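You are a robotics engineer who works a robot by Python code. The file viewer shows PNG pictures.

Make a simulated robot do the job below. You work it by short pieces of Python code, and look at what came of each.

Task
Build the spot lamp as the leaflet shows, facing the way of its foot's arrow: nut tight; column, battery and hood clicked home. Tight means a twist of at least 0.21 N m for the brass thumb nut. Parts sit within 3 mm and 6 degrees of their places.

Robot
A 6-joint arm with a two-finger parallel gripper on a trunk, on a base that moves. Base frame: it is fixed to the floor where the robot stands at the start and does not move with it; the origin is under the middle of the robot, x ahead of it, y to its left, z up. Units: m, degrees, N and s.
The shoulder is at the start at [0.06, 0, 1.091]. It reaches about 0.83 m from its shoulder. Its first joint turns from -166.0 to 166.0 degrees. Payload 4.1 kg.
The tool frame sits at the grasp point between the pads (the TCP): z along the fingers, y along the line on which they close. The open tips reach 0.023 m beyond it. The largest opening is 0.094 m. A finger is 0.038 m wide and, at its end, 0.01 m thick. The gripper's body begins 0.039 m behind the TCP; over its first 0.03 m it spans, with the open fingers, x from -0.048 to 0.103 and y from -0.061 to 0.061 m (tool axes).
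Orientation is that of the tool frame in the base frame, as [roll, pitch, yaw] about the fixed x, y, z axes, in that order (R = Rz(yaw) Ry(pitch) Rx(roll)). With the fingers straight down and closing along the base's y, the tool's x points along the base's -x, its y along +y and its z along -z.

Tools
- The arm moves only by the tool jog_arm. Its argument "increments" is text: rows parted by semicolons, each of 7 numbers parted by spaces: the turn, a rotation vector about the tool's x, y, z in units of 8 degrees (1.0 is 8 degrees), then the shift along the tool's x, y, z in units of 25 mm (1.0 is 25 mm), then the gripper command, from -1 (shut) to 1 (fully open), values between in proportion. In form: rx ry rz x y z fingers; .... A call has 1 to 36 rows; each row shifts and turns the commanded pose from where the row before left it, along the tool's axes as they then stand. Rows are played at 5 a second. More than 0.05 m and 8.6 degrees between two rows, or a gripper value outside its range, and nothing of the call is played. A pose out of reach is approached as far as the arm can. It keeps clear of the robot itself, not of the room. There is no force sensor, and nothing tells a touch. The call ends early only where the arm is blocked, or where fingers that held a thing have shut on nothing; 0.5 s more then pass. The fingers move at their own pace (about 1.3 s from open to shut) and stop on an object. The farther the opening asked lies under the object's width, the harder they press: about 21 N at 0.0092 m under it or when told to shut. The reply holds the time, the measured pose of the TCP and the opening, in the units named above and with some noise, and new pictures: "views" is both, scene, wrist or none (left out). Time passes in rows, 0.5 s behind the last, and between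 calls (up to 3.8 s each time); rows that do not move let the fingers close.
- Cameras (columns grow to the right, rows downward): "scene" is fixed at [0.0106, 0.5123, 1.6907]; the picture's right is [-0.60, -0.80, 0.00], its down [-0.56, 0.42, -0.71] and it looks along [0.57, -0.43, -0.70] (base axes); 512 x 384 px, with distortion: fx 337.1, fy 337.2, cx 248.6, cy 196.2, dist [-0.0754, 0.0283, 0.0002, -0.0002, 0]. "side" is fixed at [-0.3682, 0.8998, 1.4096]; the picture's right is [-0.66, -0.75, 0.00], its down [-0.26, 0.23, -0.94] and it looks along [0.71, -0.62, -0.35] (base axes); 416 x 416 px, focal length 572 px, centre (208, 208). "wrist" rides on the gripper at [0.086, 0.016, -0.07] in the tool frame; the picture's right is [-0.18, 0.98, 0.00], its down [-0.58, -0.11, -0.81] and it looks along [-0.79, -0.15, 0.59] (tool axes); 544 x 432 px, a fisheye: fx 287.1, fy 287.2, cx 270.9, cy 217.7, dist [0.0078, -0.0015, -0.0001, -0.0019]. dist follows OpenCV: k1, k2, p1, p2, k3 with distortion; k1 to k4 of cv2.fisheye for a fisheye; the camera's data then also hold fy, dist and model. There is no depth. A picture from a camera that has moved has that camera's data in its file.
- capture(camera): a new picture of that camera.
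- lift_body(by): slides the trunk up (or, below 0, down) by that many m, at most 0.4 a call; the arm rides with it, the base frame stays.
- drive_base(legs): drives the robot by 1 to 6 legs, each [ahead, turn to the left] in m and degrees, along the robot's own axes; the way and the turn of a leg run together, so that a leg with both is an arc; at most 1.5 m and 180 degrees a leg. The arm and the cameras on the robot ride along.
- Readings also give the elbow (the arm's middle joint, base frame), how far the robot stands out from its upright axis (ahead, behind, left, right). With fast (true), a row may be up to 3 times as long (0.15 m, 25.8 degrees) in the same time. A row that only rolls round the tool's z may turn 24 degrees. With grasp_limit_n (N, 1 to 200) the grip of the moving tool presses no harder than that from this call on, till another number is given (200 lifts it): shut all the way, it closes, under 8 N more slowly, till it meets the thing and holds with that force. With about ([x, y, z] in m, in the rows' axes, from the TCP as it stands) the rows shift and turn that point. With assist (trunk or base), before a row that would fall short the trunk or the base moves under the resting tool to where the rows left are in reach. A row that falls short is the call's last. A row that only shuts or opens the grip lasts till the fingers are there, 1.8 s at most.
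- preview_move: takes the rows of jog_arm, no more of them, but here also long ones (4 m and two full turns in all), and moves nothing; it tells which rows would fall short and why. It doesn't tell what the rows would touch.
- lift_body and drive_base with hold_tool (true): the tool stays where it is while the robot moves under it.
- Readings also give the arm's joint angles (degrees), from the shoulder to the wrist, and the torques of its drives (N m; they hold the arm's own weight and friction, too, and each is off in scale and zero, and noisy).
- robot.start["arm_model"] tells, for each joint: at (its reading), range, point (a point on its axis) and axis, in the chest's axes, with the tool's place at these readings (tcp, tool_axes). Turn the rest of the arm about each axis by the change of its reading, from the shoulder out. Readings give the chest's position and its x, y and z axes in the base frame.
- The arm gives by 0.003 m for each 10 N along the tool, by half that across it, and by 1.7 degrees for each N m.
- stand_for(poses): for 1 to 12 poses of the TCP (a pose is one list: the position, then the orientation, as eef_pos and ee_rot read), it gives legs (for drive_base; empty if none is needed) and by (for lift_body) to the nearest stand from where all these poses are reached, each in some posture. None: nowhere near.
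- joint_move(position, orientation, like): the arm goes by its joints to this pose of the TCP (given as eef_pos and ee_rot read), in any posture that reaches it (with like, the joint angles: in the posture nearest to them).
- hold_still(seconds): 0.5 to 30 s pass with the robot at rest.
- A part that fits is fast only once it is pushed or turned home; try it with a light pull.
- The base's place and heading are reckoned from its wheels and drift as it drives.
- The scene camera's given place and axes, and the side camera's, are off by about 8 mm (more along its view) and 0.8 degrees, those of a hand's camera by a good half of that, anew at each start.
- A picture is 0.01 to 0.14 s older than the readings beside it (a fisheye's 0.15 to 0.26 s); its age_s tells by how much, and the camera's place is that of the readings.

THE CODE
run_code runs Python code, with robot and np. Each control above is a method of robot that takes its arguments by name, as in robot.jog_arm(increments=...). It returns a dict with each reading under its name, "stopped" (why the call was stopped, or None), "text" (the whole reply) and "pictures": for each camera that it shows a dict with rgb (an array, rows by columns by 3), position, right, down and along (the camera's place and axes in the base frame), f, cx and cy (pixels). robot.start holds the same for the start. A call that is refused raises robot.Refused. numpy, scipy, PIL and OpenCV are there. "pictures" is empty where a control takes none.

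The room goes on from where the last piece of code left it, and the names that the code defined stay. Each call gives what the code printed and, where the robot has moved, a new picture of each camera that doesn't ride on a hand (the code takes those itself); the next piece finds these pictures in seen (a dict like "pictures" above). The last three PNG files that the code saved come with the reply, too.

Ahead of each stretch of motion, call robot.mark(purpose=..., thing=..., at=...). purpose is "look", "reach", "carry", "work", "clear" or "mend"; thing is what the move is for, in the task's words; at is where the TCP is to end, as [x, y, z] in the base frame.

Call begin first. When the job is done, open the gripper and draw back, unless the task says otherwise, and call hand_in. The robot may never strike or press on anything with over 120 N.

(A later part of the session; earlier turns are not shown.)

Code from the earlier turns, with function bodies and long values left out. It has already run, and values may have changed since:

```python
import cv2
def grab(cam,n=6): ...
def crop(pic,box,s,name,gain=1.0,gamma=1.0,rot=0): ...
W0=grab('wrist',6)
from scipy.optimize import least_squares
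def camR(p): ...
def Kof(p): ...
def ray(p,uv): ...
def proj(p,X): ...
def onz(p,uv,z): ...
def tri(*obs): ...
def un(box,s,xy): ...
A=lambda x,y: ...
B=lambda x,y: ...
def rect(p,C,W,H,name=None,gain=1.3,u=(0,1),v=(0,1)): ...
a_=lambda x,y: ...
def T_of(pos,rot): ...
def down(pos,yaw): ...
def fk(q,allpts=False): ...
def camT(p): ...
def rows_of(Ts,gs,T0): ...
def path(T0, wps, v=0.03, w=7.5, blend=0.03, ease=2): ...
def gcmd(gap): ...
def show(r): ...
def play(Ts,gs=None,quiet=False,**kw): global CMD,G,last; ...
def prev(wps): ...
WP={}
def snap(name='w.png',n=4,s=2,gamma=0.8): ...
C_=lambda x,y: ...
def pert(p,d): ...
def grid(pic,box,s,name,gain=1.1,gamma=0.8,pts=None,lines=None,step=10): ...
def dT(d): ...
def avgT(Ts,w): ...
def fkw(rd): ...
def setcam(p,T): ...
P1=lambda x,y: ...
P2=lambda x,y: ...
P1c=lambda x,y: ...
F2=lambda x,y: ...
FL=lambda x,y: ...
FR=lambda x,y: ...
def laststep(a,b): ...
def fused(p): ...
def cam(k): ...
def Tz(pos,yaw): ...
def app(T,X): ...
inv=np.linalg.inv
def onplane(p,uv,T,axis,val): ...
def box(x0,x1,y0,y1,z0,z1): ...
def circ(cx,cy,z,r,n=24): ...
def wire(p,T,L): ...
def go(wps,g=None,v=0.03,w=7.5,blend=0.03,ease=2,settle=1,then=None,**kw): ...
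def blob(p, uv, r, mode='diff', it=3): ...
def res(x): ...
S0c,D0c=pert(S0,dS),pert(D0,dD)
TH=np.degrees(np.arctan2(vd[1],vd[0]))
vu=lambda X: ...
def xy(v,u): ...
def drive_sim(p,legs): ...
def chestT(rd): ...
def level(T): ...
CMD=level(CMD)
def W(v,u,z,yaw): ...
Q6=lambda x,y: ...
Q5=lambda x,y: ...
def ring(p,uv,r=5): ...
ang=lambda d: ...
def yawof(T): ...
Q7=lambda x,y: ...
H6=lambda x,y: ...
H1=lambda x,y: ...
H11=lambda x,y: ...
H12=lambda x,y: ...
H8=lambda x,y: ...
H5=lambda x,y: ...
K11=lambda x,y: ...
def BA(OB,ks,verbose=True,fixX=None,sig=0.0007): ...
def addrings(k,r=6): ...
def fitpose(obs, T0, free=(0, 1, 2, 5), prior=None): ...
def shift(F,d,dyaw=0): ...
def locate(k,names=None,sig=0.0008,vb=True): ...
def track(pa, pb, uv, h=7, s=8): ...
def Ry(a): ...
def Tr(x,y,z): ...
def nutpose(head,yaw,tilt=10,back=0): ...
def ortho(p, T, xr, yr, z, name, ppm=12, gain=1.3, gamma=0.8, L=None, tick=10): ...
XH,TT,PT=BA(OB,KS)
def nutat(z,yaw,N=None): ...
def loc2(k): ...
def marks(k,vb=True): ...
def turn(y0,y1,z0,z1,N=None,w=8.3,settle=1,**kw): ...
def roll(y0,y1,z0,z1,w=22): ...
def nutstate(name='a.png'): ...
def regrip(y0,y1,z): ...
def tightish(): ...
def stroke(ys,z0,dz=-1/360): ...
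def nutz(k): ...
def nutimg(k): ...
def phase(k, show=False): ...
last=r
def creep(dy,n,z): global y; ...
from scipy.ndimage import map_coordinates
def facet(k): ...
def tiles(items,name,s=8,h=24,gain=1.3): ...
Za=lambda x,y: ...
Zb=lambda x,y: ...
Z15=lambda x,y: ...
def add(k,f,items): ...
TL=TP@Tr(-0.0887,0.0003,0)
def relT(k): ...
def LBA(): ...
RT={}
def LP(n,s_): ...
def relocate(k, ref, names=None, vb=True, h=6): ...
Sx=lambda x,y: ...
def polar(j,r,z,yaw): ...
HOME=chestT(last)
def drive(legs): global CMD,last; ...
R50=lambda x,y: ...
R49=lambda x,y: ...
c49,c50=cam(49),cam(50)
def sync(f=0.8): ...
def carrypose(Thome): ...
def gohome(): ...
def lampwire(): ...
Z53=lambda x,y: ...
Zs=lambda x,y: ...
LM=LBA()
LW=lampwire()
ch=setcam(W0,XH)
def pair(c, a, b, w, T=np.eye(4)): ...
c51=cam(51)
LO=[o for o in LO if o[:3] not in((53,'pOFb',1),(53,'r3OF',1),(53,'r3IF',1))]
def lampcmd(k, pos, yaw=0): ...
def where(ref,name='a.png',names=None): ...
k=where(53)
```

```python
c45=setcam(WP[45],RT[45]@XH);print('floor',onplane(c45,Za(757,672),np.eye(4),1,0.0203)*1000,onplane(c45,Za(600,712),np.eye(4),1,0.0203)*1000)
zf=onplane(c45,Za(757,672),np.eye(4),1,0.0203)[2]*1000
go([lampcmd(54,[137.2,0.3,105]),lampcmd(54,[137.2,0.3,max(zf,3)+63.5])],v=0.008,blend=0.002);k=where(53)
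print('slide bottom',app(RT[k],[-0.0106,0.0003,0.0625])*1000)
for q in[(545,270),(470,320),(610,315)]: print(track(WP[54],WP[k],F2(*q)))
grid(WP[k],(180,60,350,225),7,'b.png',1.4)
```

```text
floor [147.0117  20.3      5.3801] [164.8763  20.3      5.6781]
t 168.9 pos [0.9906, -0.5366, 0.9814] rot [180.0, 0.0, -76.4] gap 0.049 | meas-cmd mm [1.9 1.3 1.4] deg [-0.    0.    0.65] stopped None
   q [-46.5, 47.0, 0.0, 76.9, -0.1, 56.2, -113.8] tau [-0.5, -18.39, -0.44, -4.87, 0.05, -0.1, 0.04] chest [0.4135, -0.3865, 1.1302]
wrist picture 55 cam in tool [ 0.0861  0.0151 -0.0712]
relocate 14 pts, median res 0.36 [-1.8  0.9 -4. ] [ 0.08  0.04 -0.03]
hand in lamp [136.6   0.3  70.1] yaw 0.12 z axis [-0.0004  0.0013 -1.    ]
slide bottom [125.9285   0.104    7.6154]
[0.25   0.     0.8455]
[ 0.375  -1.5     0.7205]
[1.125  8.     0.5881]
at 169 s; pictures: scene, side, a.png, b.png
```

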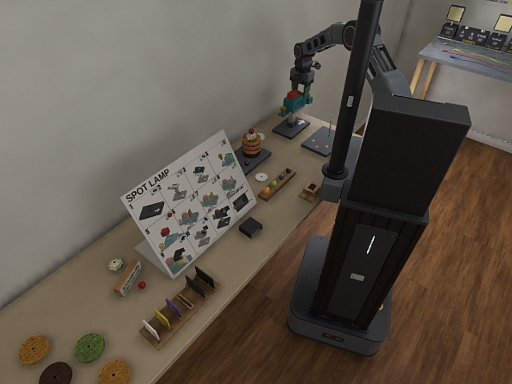

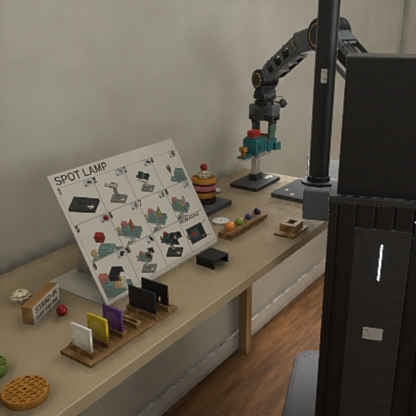

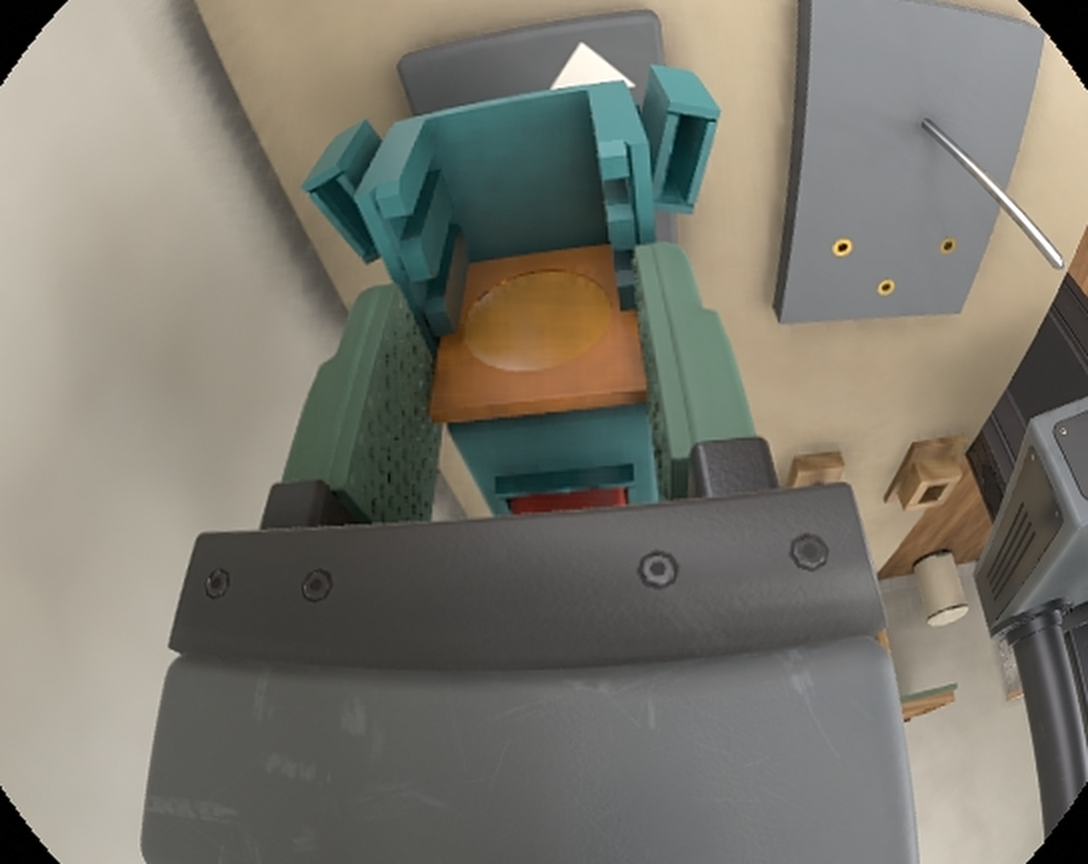

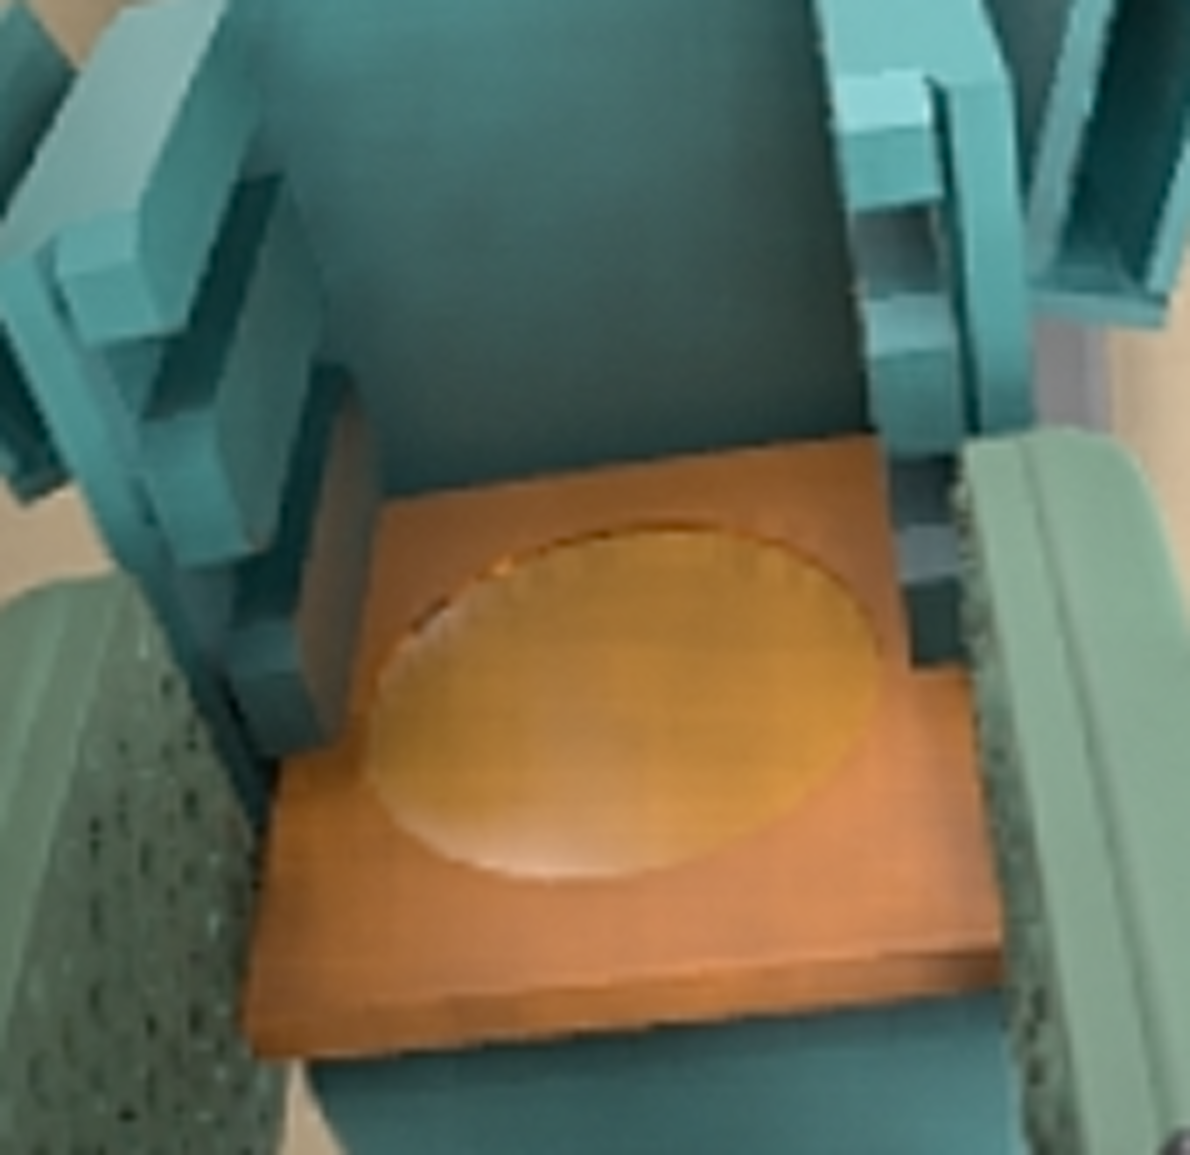

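```python
def seat_release(dz,gap=0.066):
    a=shift(TL,[0,0,-dz/2]);b=shift(TL,[0,0,-dz]);play([a,b,b,b],[-1,-1,-1,gcmd(gap)])
seat_release(2.5)
robot.mark(purpose='clear',thing='orange slide',at=list(CMD[:3,3]+[0,0,0.065]))
go(shift(TL,[0,0,66]),v=0.025);k=where(53)
robot.mark(purpose='reach',thing='yellow slide',at=[*xy(0.0884,0.3168),0.872])
drive([[-0.60,0]])
go([W(0.115,0.05,1.025,-76.3),W(0.09,0.28,0.965,-76.3),W(0.0884,0.3168,0.922,-76.3)]);snap('b.png');k=len(WP)-1
TR=Tz([*xy(0,0),0],TH)
ortho(cam(k),TR,(45,135),(275,385),864,'c.png',9,1.2);print(vu(fused(WP[k])[:3,3]),yawof(fused(WP[k])))
```

```text
t 170.2 pos [0.9908, -0.5363, 0.9807] rot [180.0, 0.0, -76.4] gap 0.0661 | meas-cmd mm [2.1 1.6 3.2] deg [-0.    0.    0.65] stopped None
   q [-46.5, 47.2, 0.0, 76.9, -0.1, 56.1, -113.8] tau [-0.22, -18.24, -0.55, -4.38, 0.03, 0.0, 0.05] chest [0.4134, -0.3865, 1.1302]
t 171.7 pos [0.9888, -0.5365, 1.0462] rot [180.0, 0.0, -76.4] gap 0.0661 | meas-cmd mm [0.1 1.4 2.7] deg [-0.    0.    0.65] stopped None
   q [-46.4, 41.7, 0.0, 74.6, -0.1, 63.8, -113.9] tau [-0.33, -17.66, -0.41, -4.84, 0.09, -0.07, 0.04] chest [0.4134, -0.3863, 1.1305]
wrist picture 56 cam in tool [ 0.0875  0.0134 -0.0711]
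relocate 23 pts, median res 0.2 [-1.7  0.4 -1.7] [0.03 0.05 0.01]
hand in lamp [137.1   0.1 132.1] yaw 0.09 z axis [-0.0004  0.0002 -1.    ]
t 175.2 pos [0.6635, -0.0413, 1.0461] rot [179.9, 0.1, -77.4] gap 0.0661 | meas-cmd mm [0.2 1.4 3.2] deg [0.08 0.12 0.51] stopped None
   q [-46.4, 41.7, 0.0, 74.7, -0.1, 63.7, -113.8] tau [-0.21, -17.86, -0.18, -4.96, 0.13, 0.18, -0.03] chest [0.0903, 0.1174, 1.1299]
base [0.092, 0.1188, -57.6]
t 179.8 pos [0.4691, 0.4411, 0.924] rot [179.7, 0.0, -75.8] gap 0.0661 | meas-cmd mm [-5.9 -0.2  2. ] deg [-0.07  0.29  0.5 ] stopped None
   q [-104.7, 46.7, 0.0, 89.1, 0.2, 44.5, -57.1] tau [0.17, -17.35, -0.1, -4.21, 0.11, 0.06, 0.04] chest [0.0902, 0.1175, 1.1299]
wrist picture 57 cam in tool [ 0.0863  0.0149 -0.0707]
[0.0837 0.3182 0.9245] -75.92687831716286
at 180 s; pictures: scene, side, a.png, b.png, c.png
```

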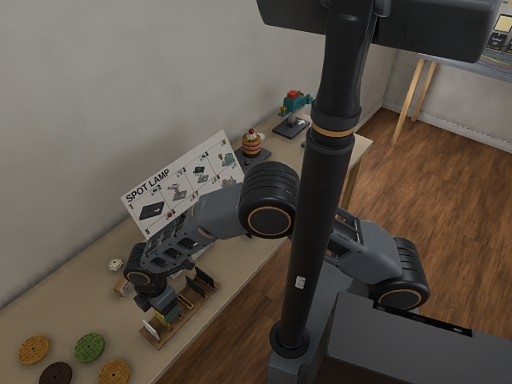

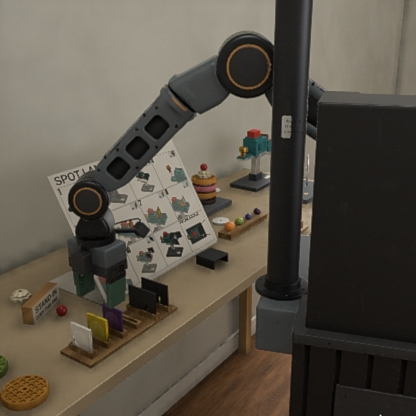

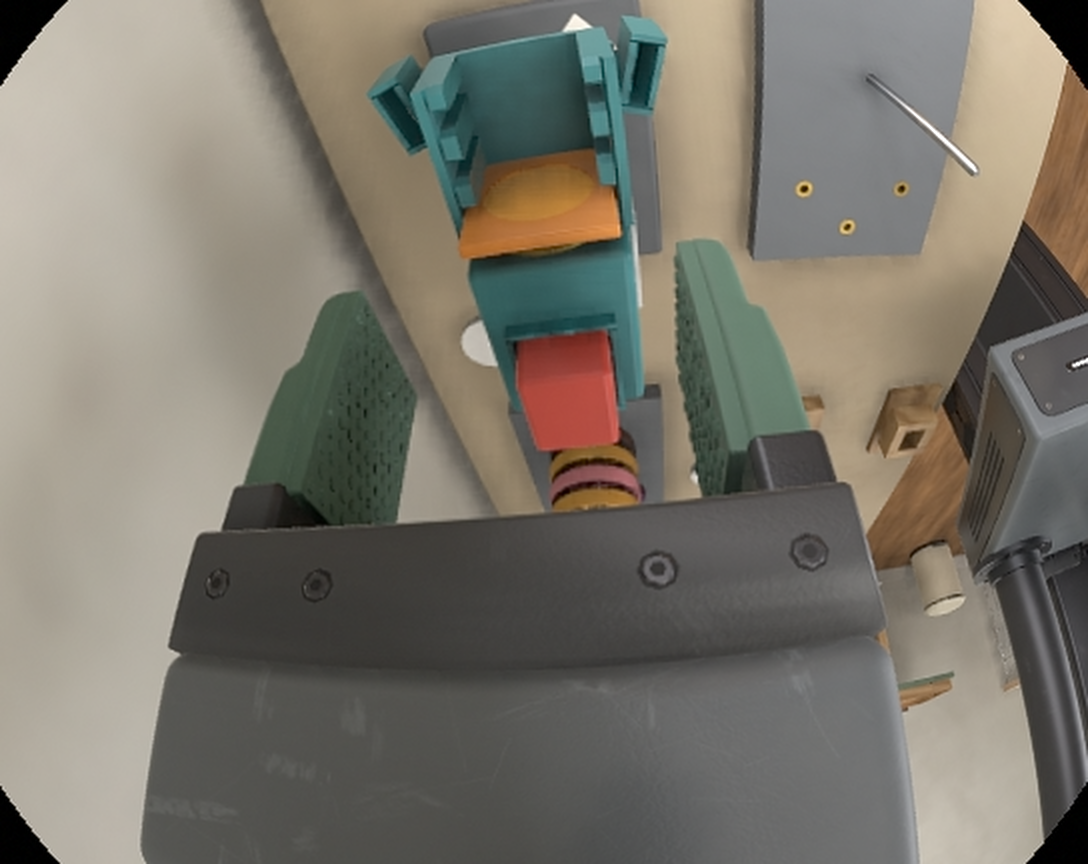

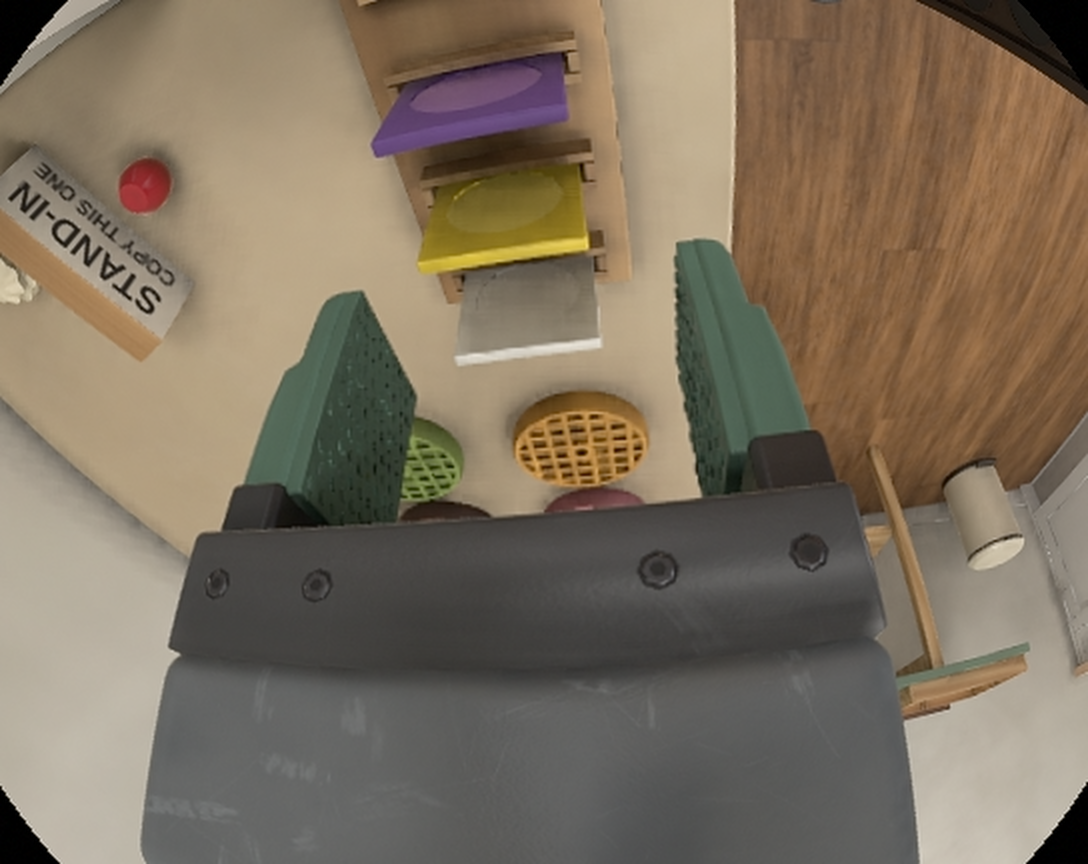

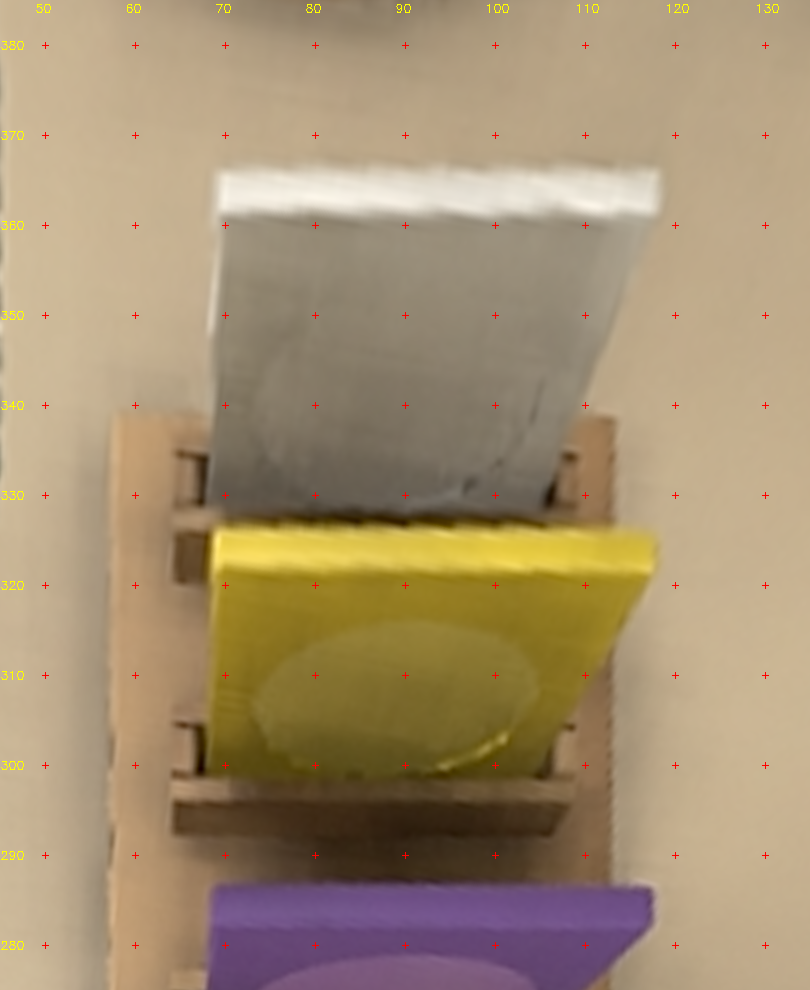

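```python
def sync(f=1.0):
    global CMD
    F=fused(WP[len(WP)-1]);e=F[:3,3]-CMD[:3,3];CMD=down(CMD[:3,3]+f*e,yawof(F));WP[len(WP)-1]['cmd']=CMD.copy();print('sync',np.round(e*1000,1))
sync(0.85)
go(W(0.0932,0.3132,0.8722,-76.7),v=0.018,then=-1);snap('b.png');kg=len(WP)-1;print(vu(fused(WP[kg])[:3,3]))
assert 0.047<last['finger_gap']<0.051
robot.mark(purpose='carry',thing='yellow slide',at=list(app(TL,[0.1546,0,0.068])))
Tc=carrypose(down(app(TL,[0.1546,0,0.166]),yawof(TL)));print(vu(Tc[:3,3]))
go([W(0.0932,0.3132,0.96,-76.7),W(0.10,0.22,1.02,-76.7),W(0.12,-0.03,1.06,-77),Tc],settle=0)
gohome();snap('a.png');k=len(WP)-1
def ringfix(k):
    # shift of the wheels' reckoning, from the three brass rings
    p=WP[k];a=np.asarray(p['rgb'],float);ye=cv2.GaussianBlur((a[...,0]-a[...,2]).astype(np.float32),(0,0),2)-cv2.GaussianBlur((a[...,0]-a[...,2]).astype(np.float32),(0,0),6);c=setcam(p,fused(p)@XH);R=np.array([PT[n] for n in('ringA','ringB','ringC')]);best=None
    for dx in np.arange(-25,26,1.):
        for dy in np.arange(-25,26,1.):
            uv=proj(c,R+[dx/1000,dy/1000,0]);sc=map_coordinates(ye,[uv[:,1],uv[:,0]],order=1).min()
            if best is None or sc>best[0]: best=(sc,dx,dy)
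    print('rings',best);return Tr(-best[1]/1000,-best[2]/1000,0)
import inspect
def relocate(k,ref,T=None,names=None,vb=True,h=6,zsig=0.0012):
    T=inv(TL)@FIX@fused(WP[k]) if T is None else T
    T0=T.copy();cr=setcam(WP[ref],RT[ref]@XH)
    ob=names or [o[1:3] for o in LO if o[0]==ref]
    for it,sr in enumerate((8,3)):
        c=setcam(WP[k],T@XH);X=[];uv=[]
        for n,s_ in ob:
            P=LP(n,s_);u=proj(c,P);x,y_=np.round(u).astype(int);ur=proj(cr,P)
            if not(h+sr<=x<543-h-sr and h+sr<=y_<431-h-sr and h<ur[0]<543-h and h<ur[1]): continue
            gx,gy=np.meshgrid(np.arange(-h*4,h*4+1)/4+x,np.arange(-h*4,h*4+1)/4+y_);d=ray(c,np.c_[gx.ravel(),gy.ravel()]);ax=1 if n[0]=='v' or n[-1]=='b' else 2
            m=proj(cr,c['position']+d*((P[ax]-c['position'][ax])/d[:,ax])[:,None]).reshape(*gx.shape,2).astype(np.float32)
            tp=cv2.remap(np.asarray(WP[ref]['rgb'],np.float32),m[...,0],m[...,1],cv2.INTER_CUBIC)
            gx,gy=np.meshgrid(np.arange(-(h+sr)*4,(h+sr)*4+1)/4+x,np.arange(-(h+sr)*4,(h+sr)*4+1)/4+y_)
            mm=cv2.matchTemplate(cv2.remap(np.asarray(WP[k]['rgb'],np.float32),gx.astype(np.float32),gy.astype(np.float32),cv2.INTER_CUBIC),tp,cv2.TM_CCOEFF_NORMED)
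            j,i=np.unravel_index(mm.argmax(),mm.shape)
            if mm.max()>0.8: X.append(P);uv.append(u+[i/4-sr,j/4-sr])
        X=np.array(X);uv=np.array(uv)
        s=least_squares(lambda d:np.r_[(proj(setcam(WP[k],T0@dT(d)@XH),X)-uv).ravel()/0.4,d[:3]/[0.005,0.005,zsig],d[3:]/np.radians([0.15,0.15,0.6])],np.zeros(6),x_scale=0.001,loss='soft_l1');T=T0@dT(s.x)
    RT[k]=T
    if vb: print('relocate',len(X),'pts, median res',round(np.median(np.abs(s.fun[:-6]))*0.4,2),np.round(s.x[:3]*1000,1),np.round(np.degrees(s.x[3:]),2))
    return T
def tell(k): T=RT[k];print('hand in lamp',np.round(T[:3,3]*1000,1),'yaw',round(yawof(T),2),'z axis',np.round(T[:3,2],4))
def where(ref,name='a.png',names=None):
    snap(name);k=len(WP)-1;relocate(k,ref,names=names);tell(k);return k
FIX=ringfix(k);relocate(k,53);tell(k)
grid(WP[k],(170,0,350,225),5,'c.png',1.3,lines=wire(setcam(WP[k],RT[k]@XH),np.eye(4),LW),pts=[Zs(180,173),Zs(862,72),Zs(73,752),Zs(945,661),Zs(92,796),Zs(950,708)])
```

```text
sync [-4.9  0.2  2.5]
t 182.6 pos [0.4809, 0.4376, 0.8737] rot [179.6, -0.1, -76.4] gap 0.0487 | meas-cmd mm [ 0.4 -1.3  1.5] deg [-0.19  0.37  0.3 ] stopped None
   q [-103.5, 53.8, 0.0, 86.4, 0.2, 40.1, -58.0] tau [-0.15, -18.17, -0.31, -3.17, 0.01, 0.08, 0.07] chest [0.0902, 0.1176, 1.1299]
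wrist picture 58 cam in tool [ 0.0866  0.0151 -0.0693]
[0.0935 0.3116 0.873 ]
[ 0.1504 -0.2073  1.078 ]
t 188.0 pos [0.6614, -0.0556, 1.0793] rot [179.8, 0.0, -77.3] gap 0.0487 | meas-cmd mm [ 2.6 -2.2  1.3] deg [-0.04  0.2   0.42] stopped None
   q [-44.9, 39.4, 0.0, 72.4, -0.1, 68.3, -115.3] tau [-0.49, -18.32, -0.5, -4.62, 0.0, -0.1, 0.09] chest [0.0902, 0.1176, 1.1299]
leg 0.6078405695014768 0.7975045665684322
t 191.6 pos [0.9893, -0.5669, 1.0803] rot [179.8, 0.0, -77.0] gap 0.0487 | meas-cmd mm [ 2.6 -1.2  3.2] deg [-0.04  0.2   0.34] stopped None
   q [-45.0, 39.4, 0.0, 72.5, -0.1, 68.3, -115.3] tau [-0.1, -17.28, -0.49, -4.98, 0.15, 0.14, -0.03] chest [0.417, -0.3984, 1.1291]
base [0.4188, -0.3967, -57.1]
wrist picture 59 cam in tool [ 0.0867  0.016  -0.0692]
rings (np.float32(40.44913), np.float64(2.0), np.float64(-11.0))
relocate 24 pts, median res 0.21 [-2.9 -1.3  0.2] [ 0.02 -0.01 -0.9 ]
hand in lamp [157.6  -6.  165.7] yaw 0.04 z axis [-0.0002 -0.0035 -1.    ]
at 192 s; pictures: scene, side, b.png, a.png, c.png
```

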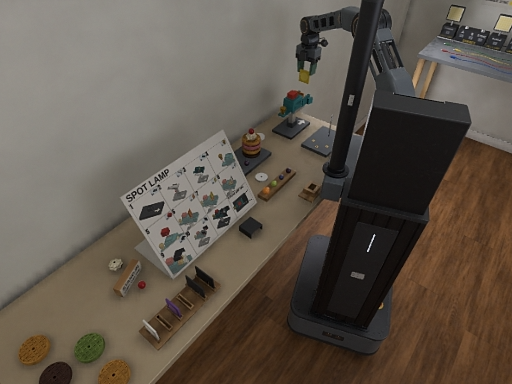

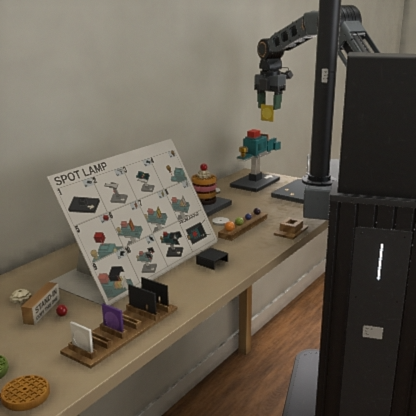

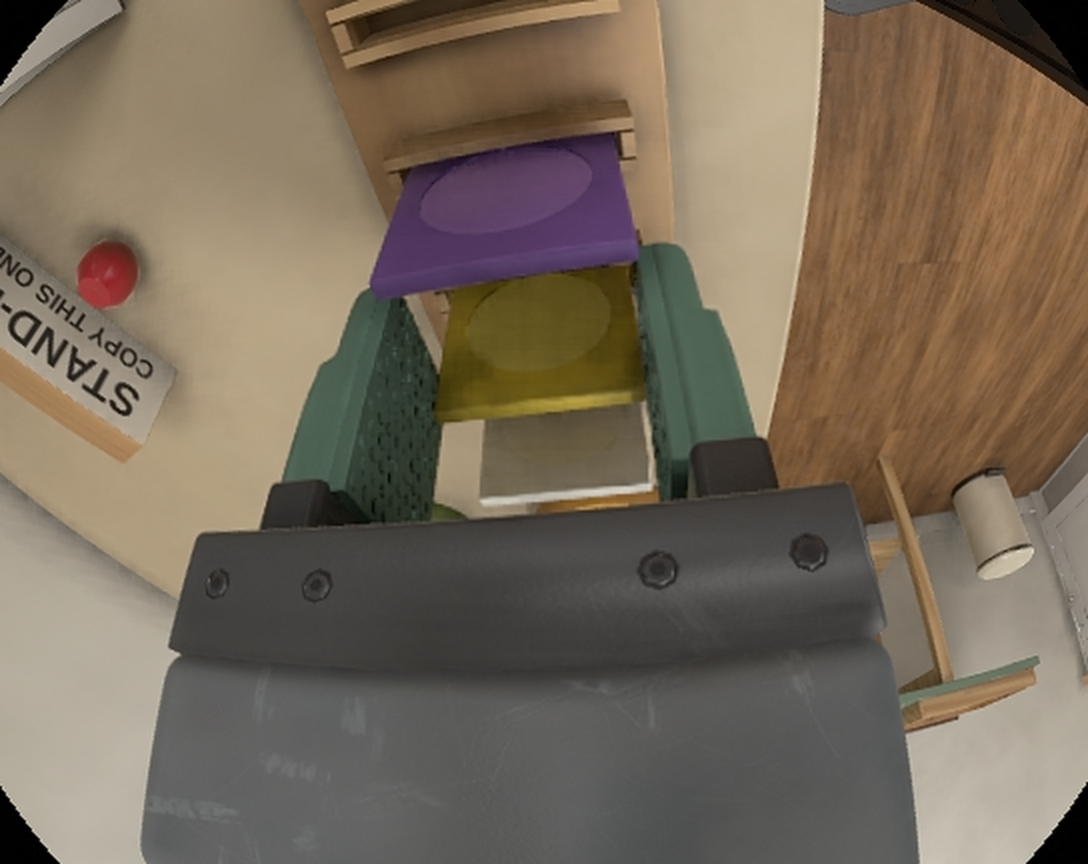

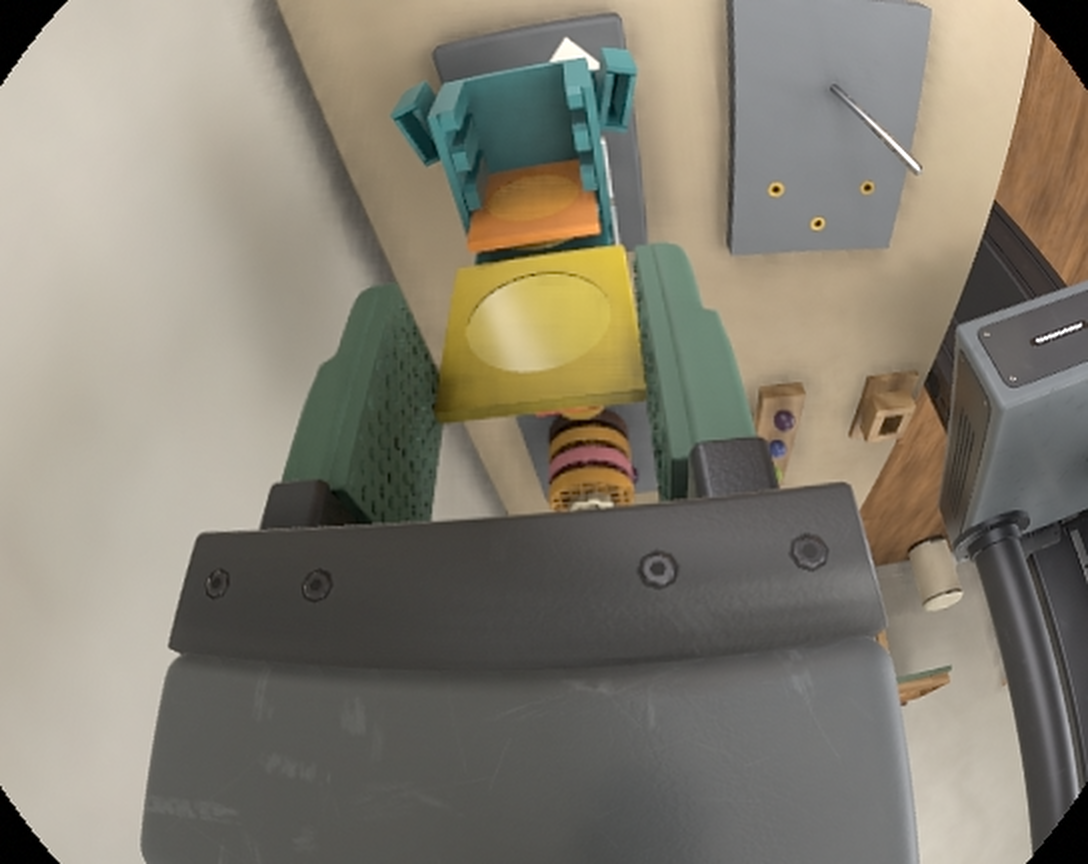

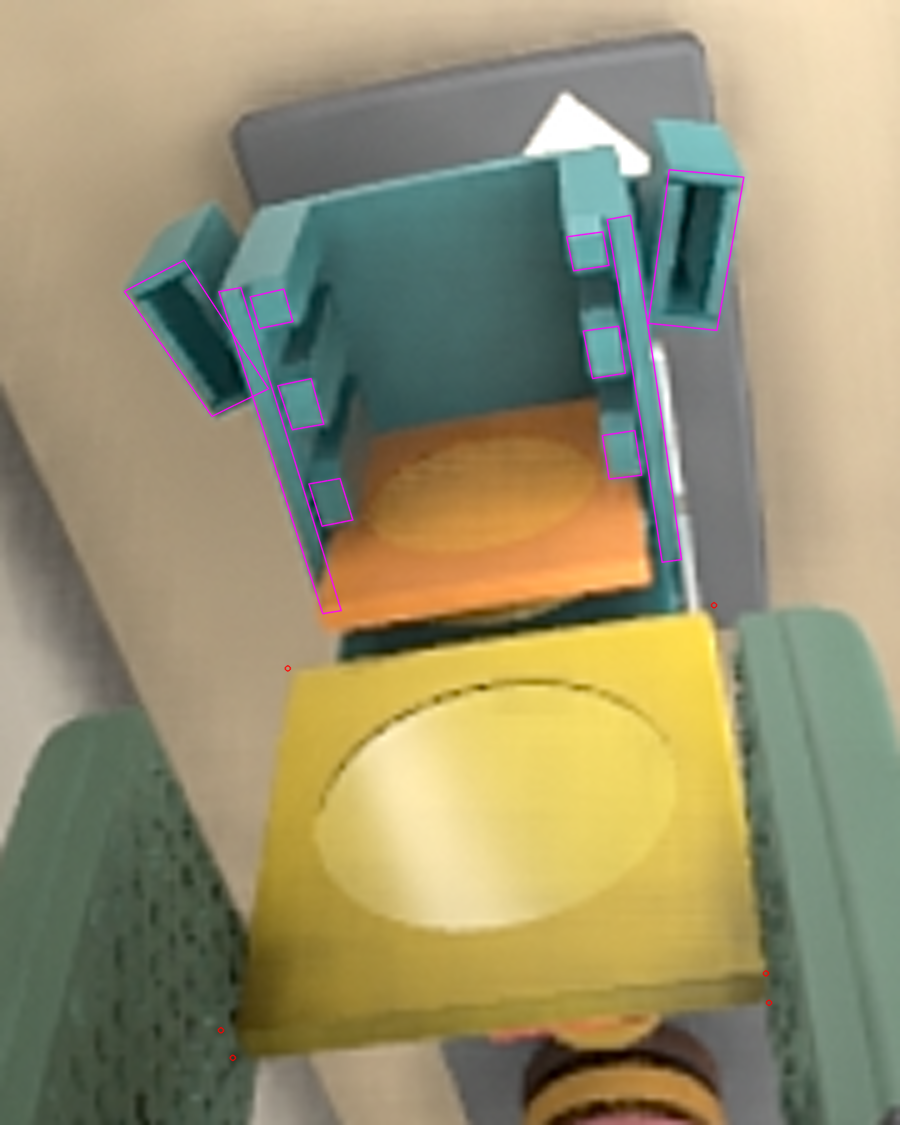

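```python
def setfix(k):
    global FIX
    M=TL@RT[k]@inv(fused(WP[k]));F=fused(WP[k])[:3,3];R=Tz([0,0,0],yawof(M));t=app(M,F)-app(R,F);FIX=Tz([t[0],t[1],0],yawof(M))
setfix(59)
NM=[(n,s_) for n in('pOF','pIF','pOR','wOF','r3OR','r3IR','r3IF','r2OF','r2IF','r2IR','r2OR') for s_ in(1,-1)]
SB=np.array([-0.0126,0.0002,0.0641])
go([lampcmd(59,[156.6,0.3,135],0.7),lampcmd(59,[156.6,0.3,109],0.7)],v=0.015,blend=0.012);k=where(54,names=NM)
b=app(RT[k],SB)*1000;print('slide bottom',b)
assert abs(b[0]-144.05)<3 and abs(b[1])<3
t=RT[k][:3,3]*1000+[144.05-b[0],-b[1],0]
go([lampcmd(k,[t[0],t[1],t[2]-3],0.7),lampcmd(k,[t[0],t[1],70],0.7)],v=0.008,blend=0.002);k=where(55,'b.png',names=NM)
print('slide bottom',app(RT[k],SB)*1000)
```

```text
t 193.1 pos [0.9932, -0.564, 1.0224] rot [179.8, 0.0, -76.5] gap 0.0487 | meas-cmd mm [ 0.5 -0.7  2.1] deg [-0.05  0.19  0.18] stopped None
   q [-45.3, 44.4, 0.0, 74.0, -0.1, 61.8, -115.4] tau [-0.29, -18.34, -0.57, -4.78, 0.03, -0.04, 0.1] chest [0.4167, -0.3979, 1.1291]
wrist picture 60 cam in tool [ 0.0866  0.0133 -0.0711]
relocate 22 pts, median res 0.24 [ 0.9 -0.1 -0.6] [0.03 0.05 0.01]
hand in lamp [157.2   0.  109.8] yaw 0.47 z axis [ 0.0005 -0.0033 -1.    ]
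slide bottom [144.6197  -0.4711  45.708 ]
t 195.1 pos [0.9931, -0.5634, 0.9831] rot [179.8, 0.0, -75.9] gap 0.0487 | meas-cmd mm [ 0.1 -0.8  2.6] deg [-0.05  0.19  0.55] stopped None
   q [-45.4, 47.6, 0.0, 75.5, -0.1, 57.0, -115.8] tau [-0.71, -18.7, -0.6, -4.34, 0.03, -0.04, 0.09] chest [0.4167, -0.398, 1.1291]
wrist picture 61 cam in tool [ 0.086   0.0149 -0.0699]
relocate 9 pts, median res 0.7 [-0.5 -1.3 -0.7] [ 0.01 -0.02  3.57]
hand in lamp [154.8   0.8  70.3] yaw -2.59 z axis [ 0.0003 -0.0027 -1.    ]
slide bottom [142.2144   1.0447   6.1946]
at 195 s; pictures: scene, side, a.png, b.png
```

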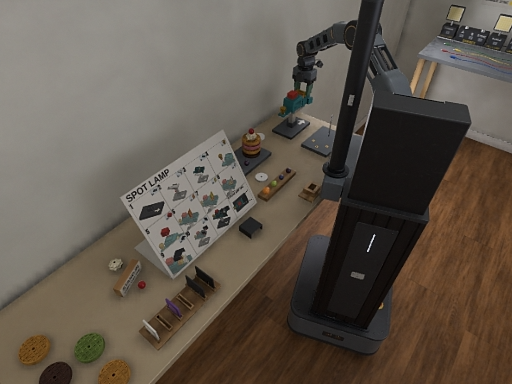

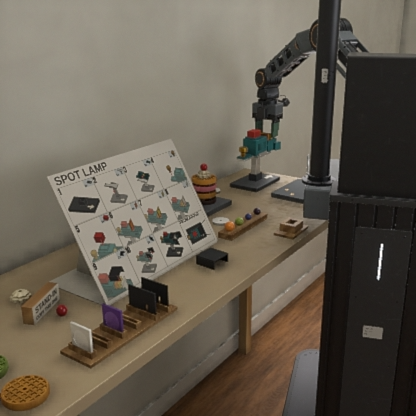

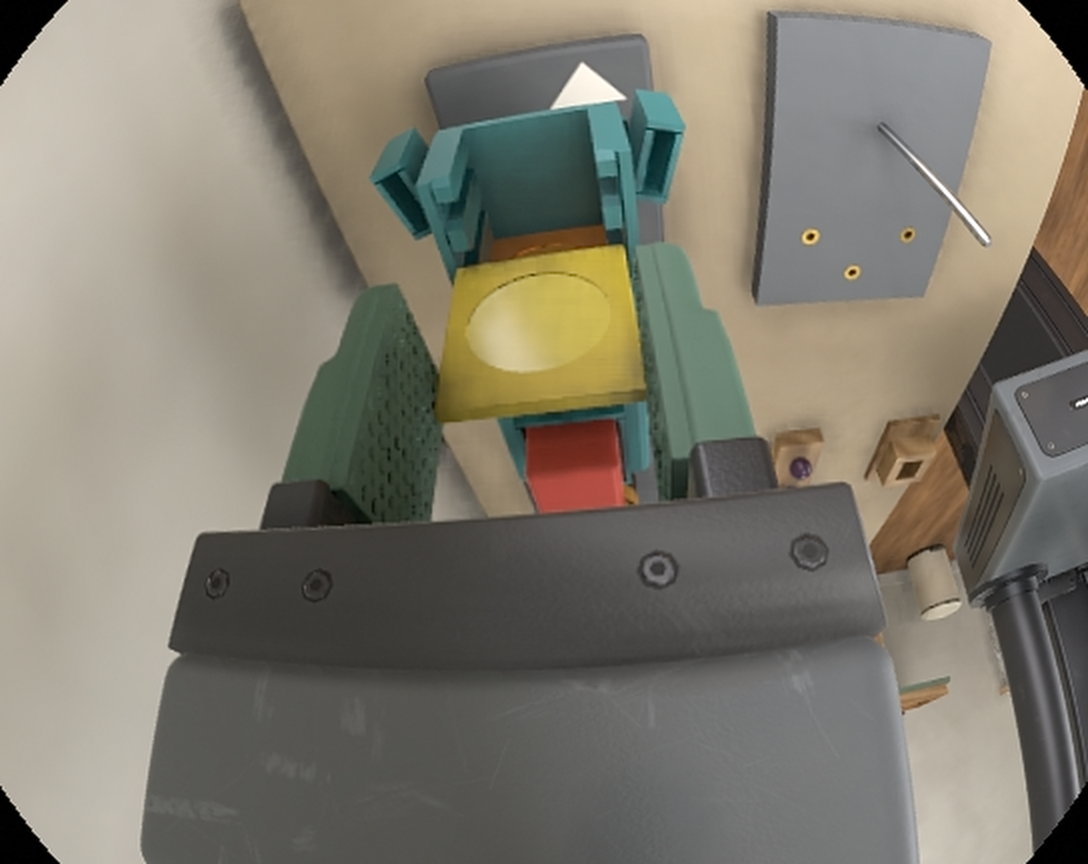

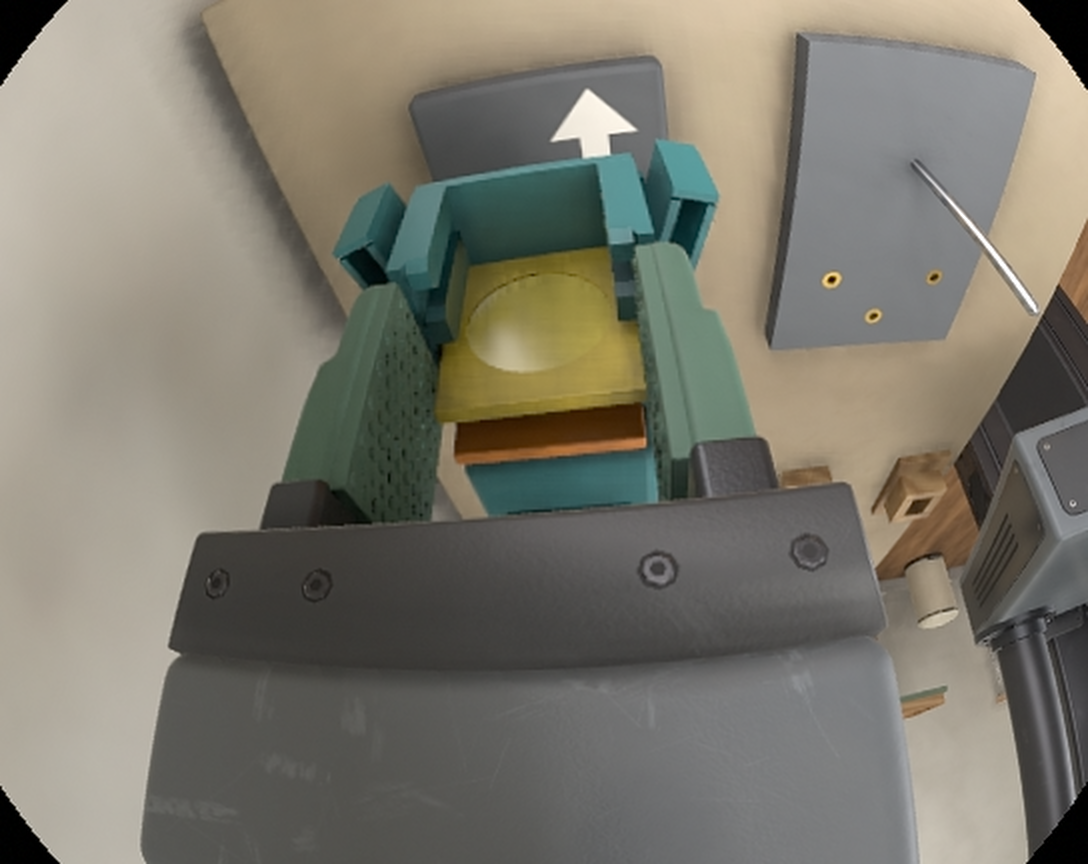

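```python
seat_release(1.5)
robot.mark(purpose='clear',thing='yellow slide',at=list(CMD[:3,3]+[0,0,0.064]))
go(shift(TL,[0,0,64]),v=0.025);k=where(59,names=NM);setfix(k);print(FIX[:2,3],yawof(FIX))
def gohome():
    C=chestT(last);d=(inv(C)@inv(FIX)@HOME)[:2,3];a=np.arctan2(d[1],d[0]);L=np.linalg.norm(d)*(a/np.sin(a) if abs(a)>1e-6 else 1);print('leg',L,np.degrees(2*a));drive([[round(float(L),4),round(float(np.degrees(2*a)),2)]])
WF=lambda *a:inv(FIX)@W(*a)
robot.mark(purpose='reach',thing='white slide',at=list(WF(0.088,0.357,0.872,-76.3)[:3,3]))
drive([[-0.65,0]])
go([WF(0.11,0.08,1.02,-76.3),WF(0.092,0.32,0.963,-76.3),WF(0.091,0.357,0.92,-76.6)]);snap('b.png');k=len(WP)-1
ortho(cam(k),TR,(45,135),(300,395),864,'c.png',9,1.1);print(vu(fused(WP[k])[:3,3]),yawof(fused(WP[k])))
```

```text
t 196.4 pos [0.9942, -0.564, 0.9818] rot [179.6, 0.1, -76.0] gap 0.066 | meas-cmd mm [ 1.2 -1.4  2.8] deg [0.   0.41 0.45] stopped None
   q [-45.4, 48.1, 0.0, 75.1, 0.0, 57.3, -115.9] tau [-0.11, -19.1, -0.56, -4.44, -0.04, -0.05, 0.08] chest [0.4166, -0.3979, 1.1291]
t 197.8 pos [0.9949, -0.5618, 1.0472] rot [179.7, 0.1, -76.0] gap 0.066 | meas-cmd mm [1.9 0.8 4.2] deg [0.03 0.32 0.45] stopped None
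   q [-45.4, 42.7, 0.0, 72.5, -0.1, 65.0, -115.8] tau [0.13, -17.52, -0.74, -5.14, 0.04, 0.1, 0.05] chest [0.4166, -0.3979, 1.1291]
wrist picture 62 cam in tool [ 0.0886  0.0158 -0.0691]
relocate 15 pts, median res 0.24 [0.6 0.3 2. ] [0.01 0.03 0.08]
hand in lamp [156.1   0.5 131.4] yaw 0.89 z axis [-0.0004 -0.0049 -1.    ]
[-0.0096 -0.0008] 0.8206152890164191
t 201.4 pos [0.6578, -0.0487, 1.0476] rot [179.6, 0.0, -76.9] gap 0.066 | meas-cmd mm [ 1.5 -1.9  2.3] deg [-0.09  0.39  0.5 ] stopped None
   q [-45.4, 42.7, 0.0, 72.7, -0.1, 64.9, -115.9] tau [-0.2, -17.89, -0.78, -5.17, 0.17, 0.15, 0.0] chest [0.0827, 0.1274, 1.1316]
base [0.0801, 0.1282, -58.0]
t 206.2 pos [0.4804, 0.4736, 0.923] rot [179.6, 0.0, -76.8] gap 0.066 | meas-cmd mm [-4.1 -1.3  3. ] deg [-0.09  0.39  0.62] stopped None
   q [-105.5, 51.1, 0.0, 80.9, 0.4, 48.3, -56.1] tau [0.14, -17.87, -0.48, -3.87, 0.07, -0.01, 0.0] chest [0.0826, 0.1275, 1.1316]
wrist picture 63 cam in tool [ 0.0882  0.0158 -0.0712]
[0.1006 0.3465 0.9239] -76.84632274063024
at 206 s; pictures: scene, side, a.png, b.png, c.png
```

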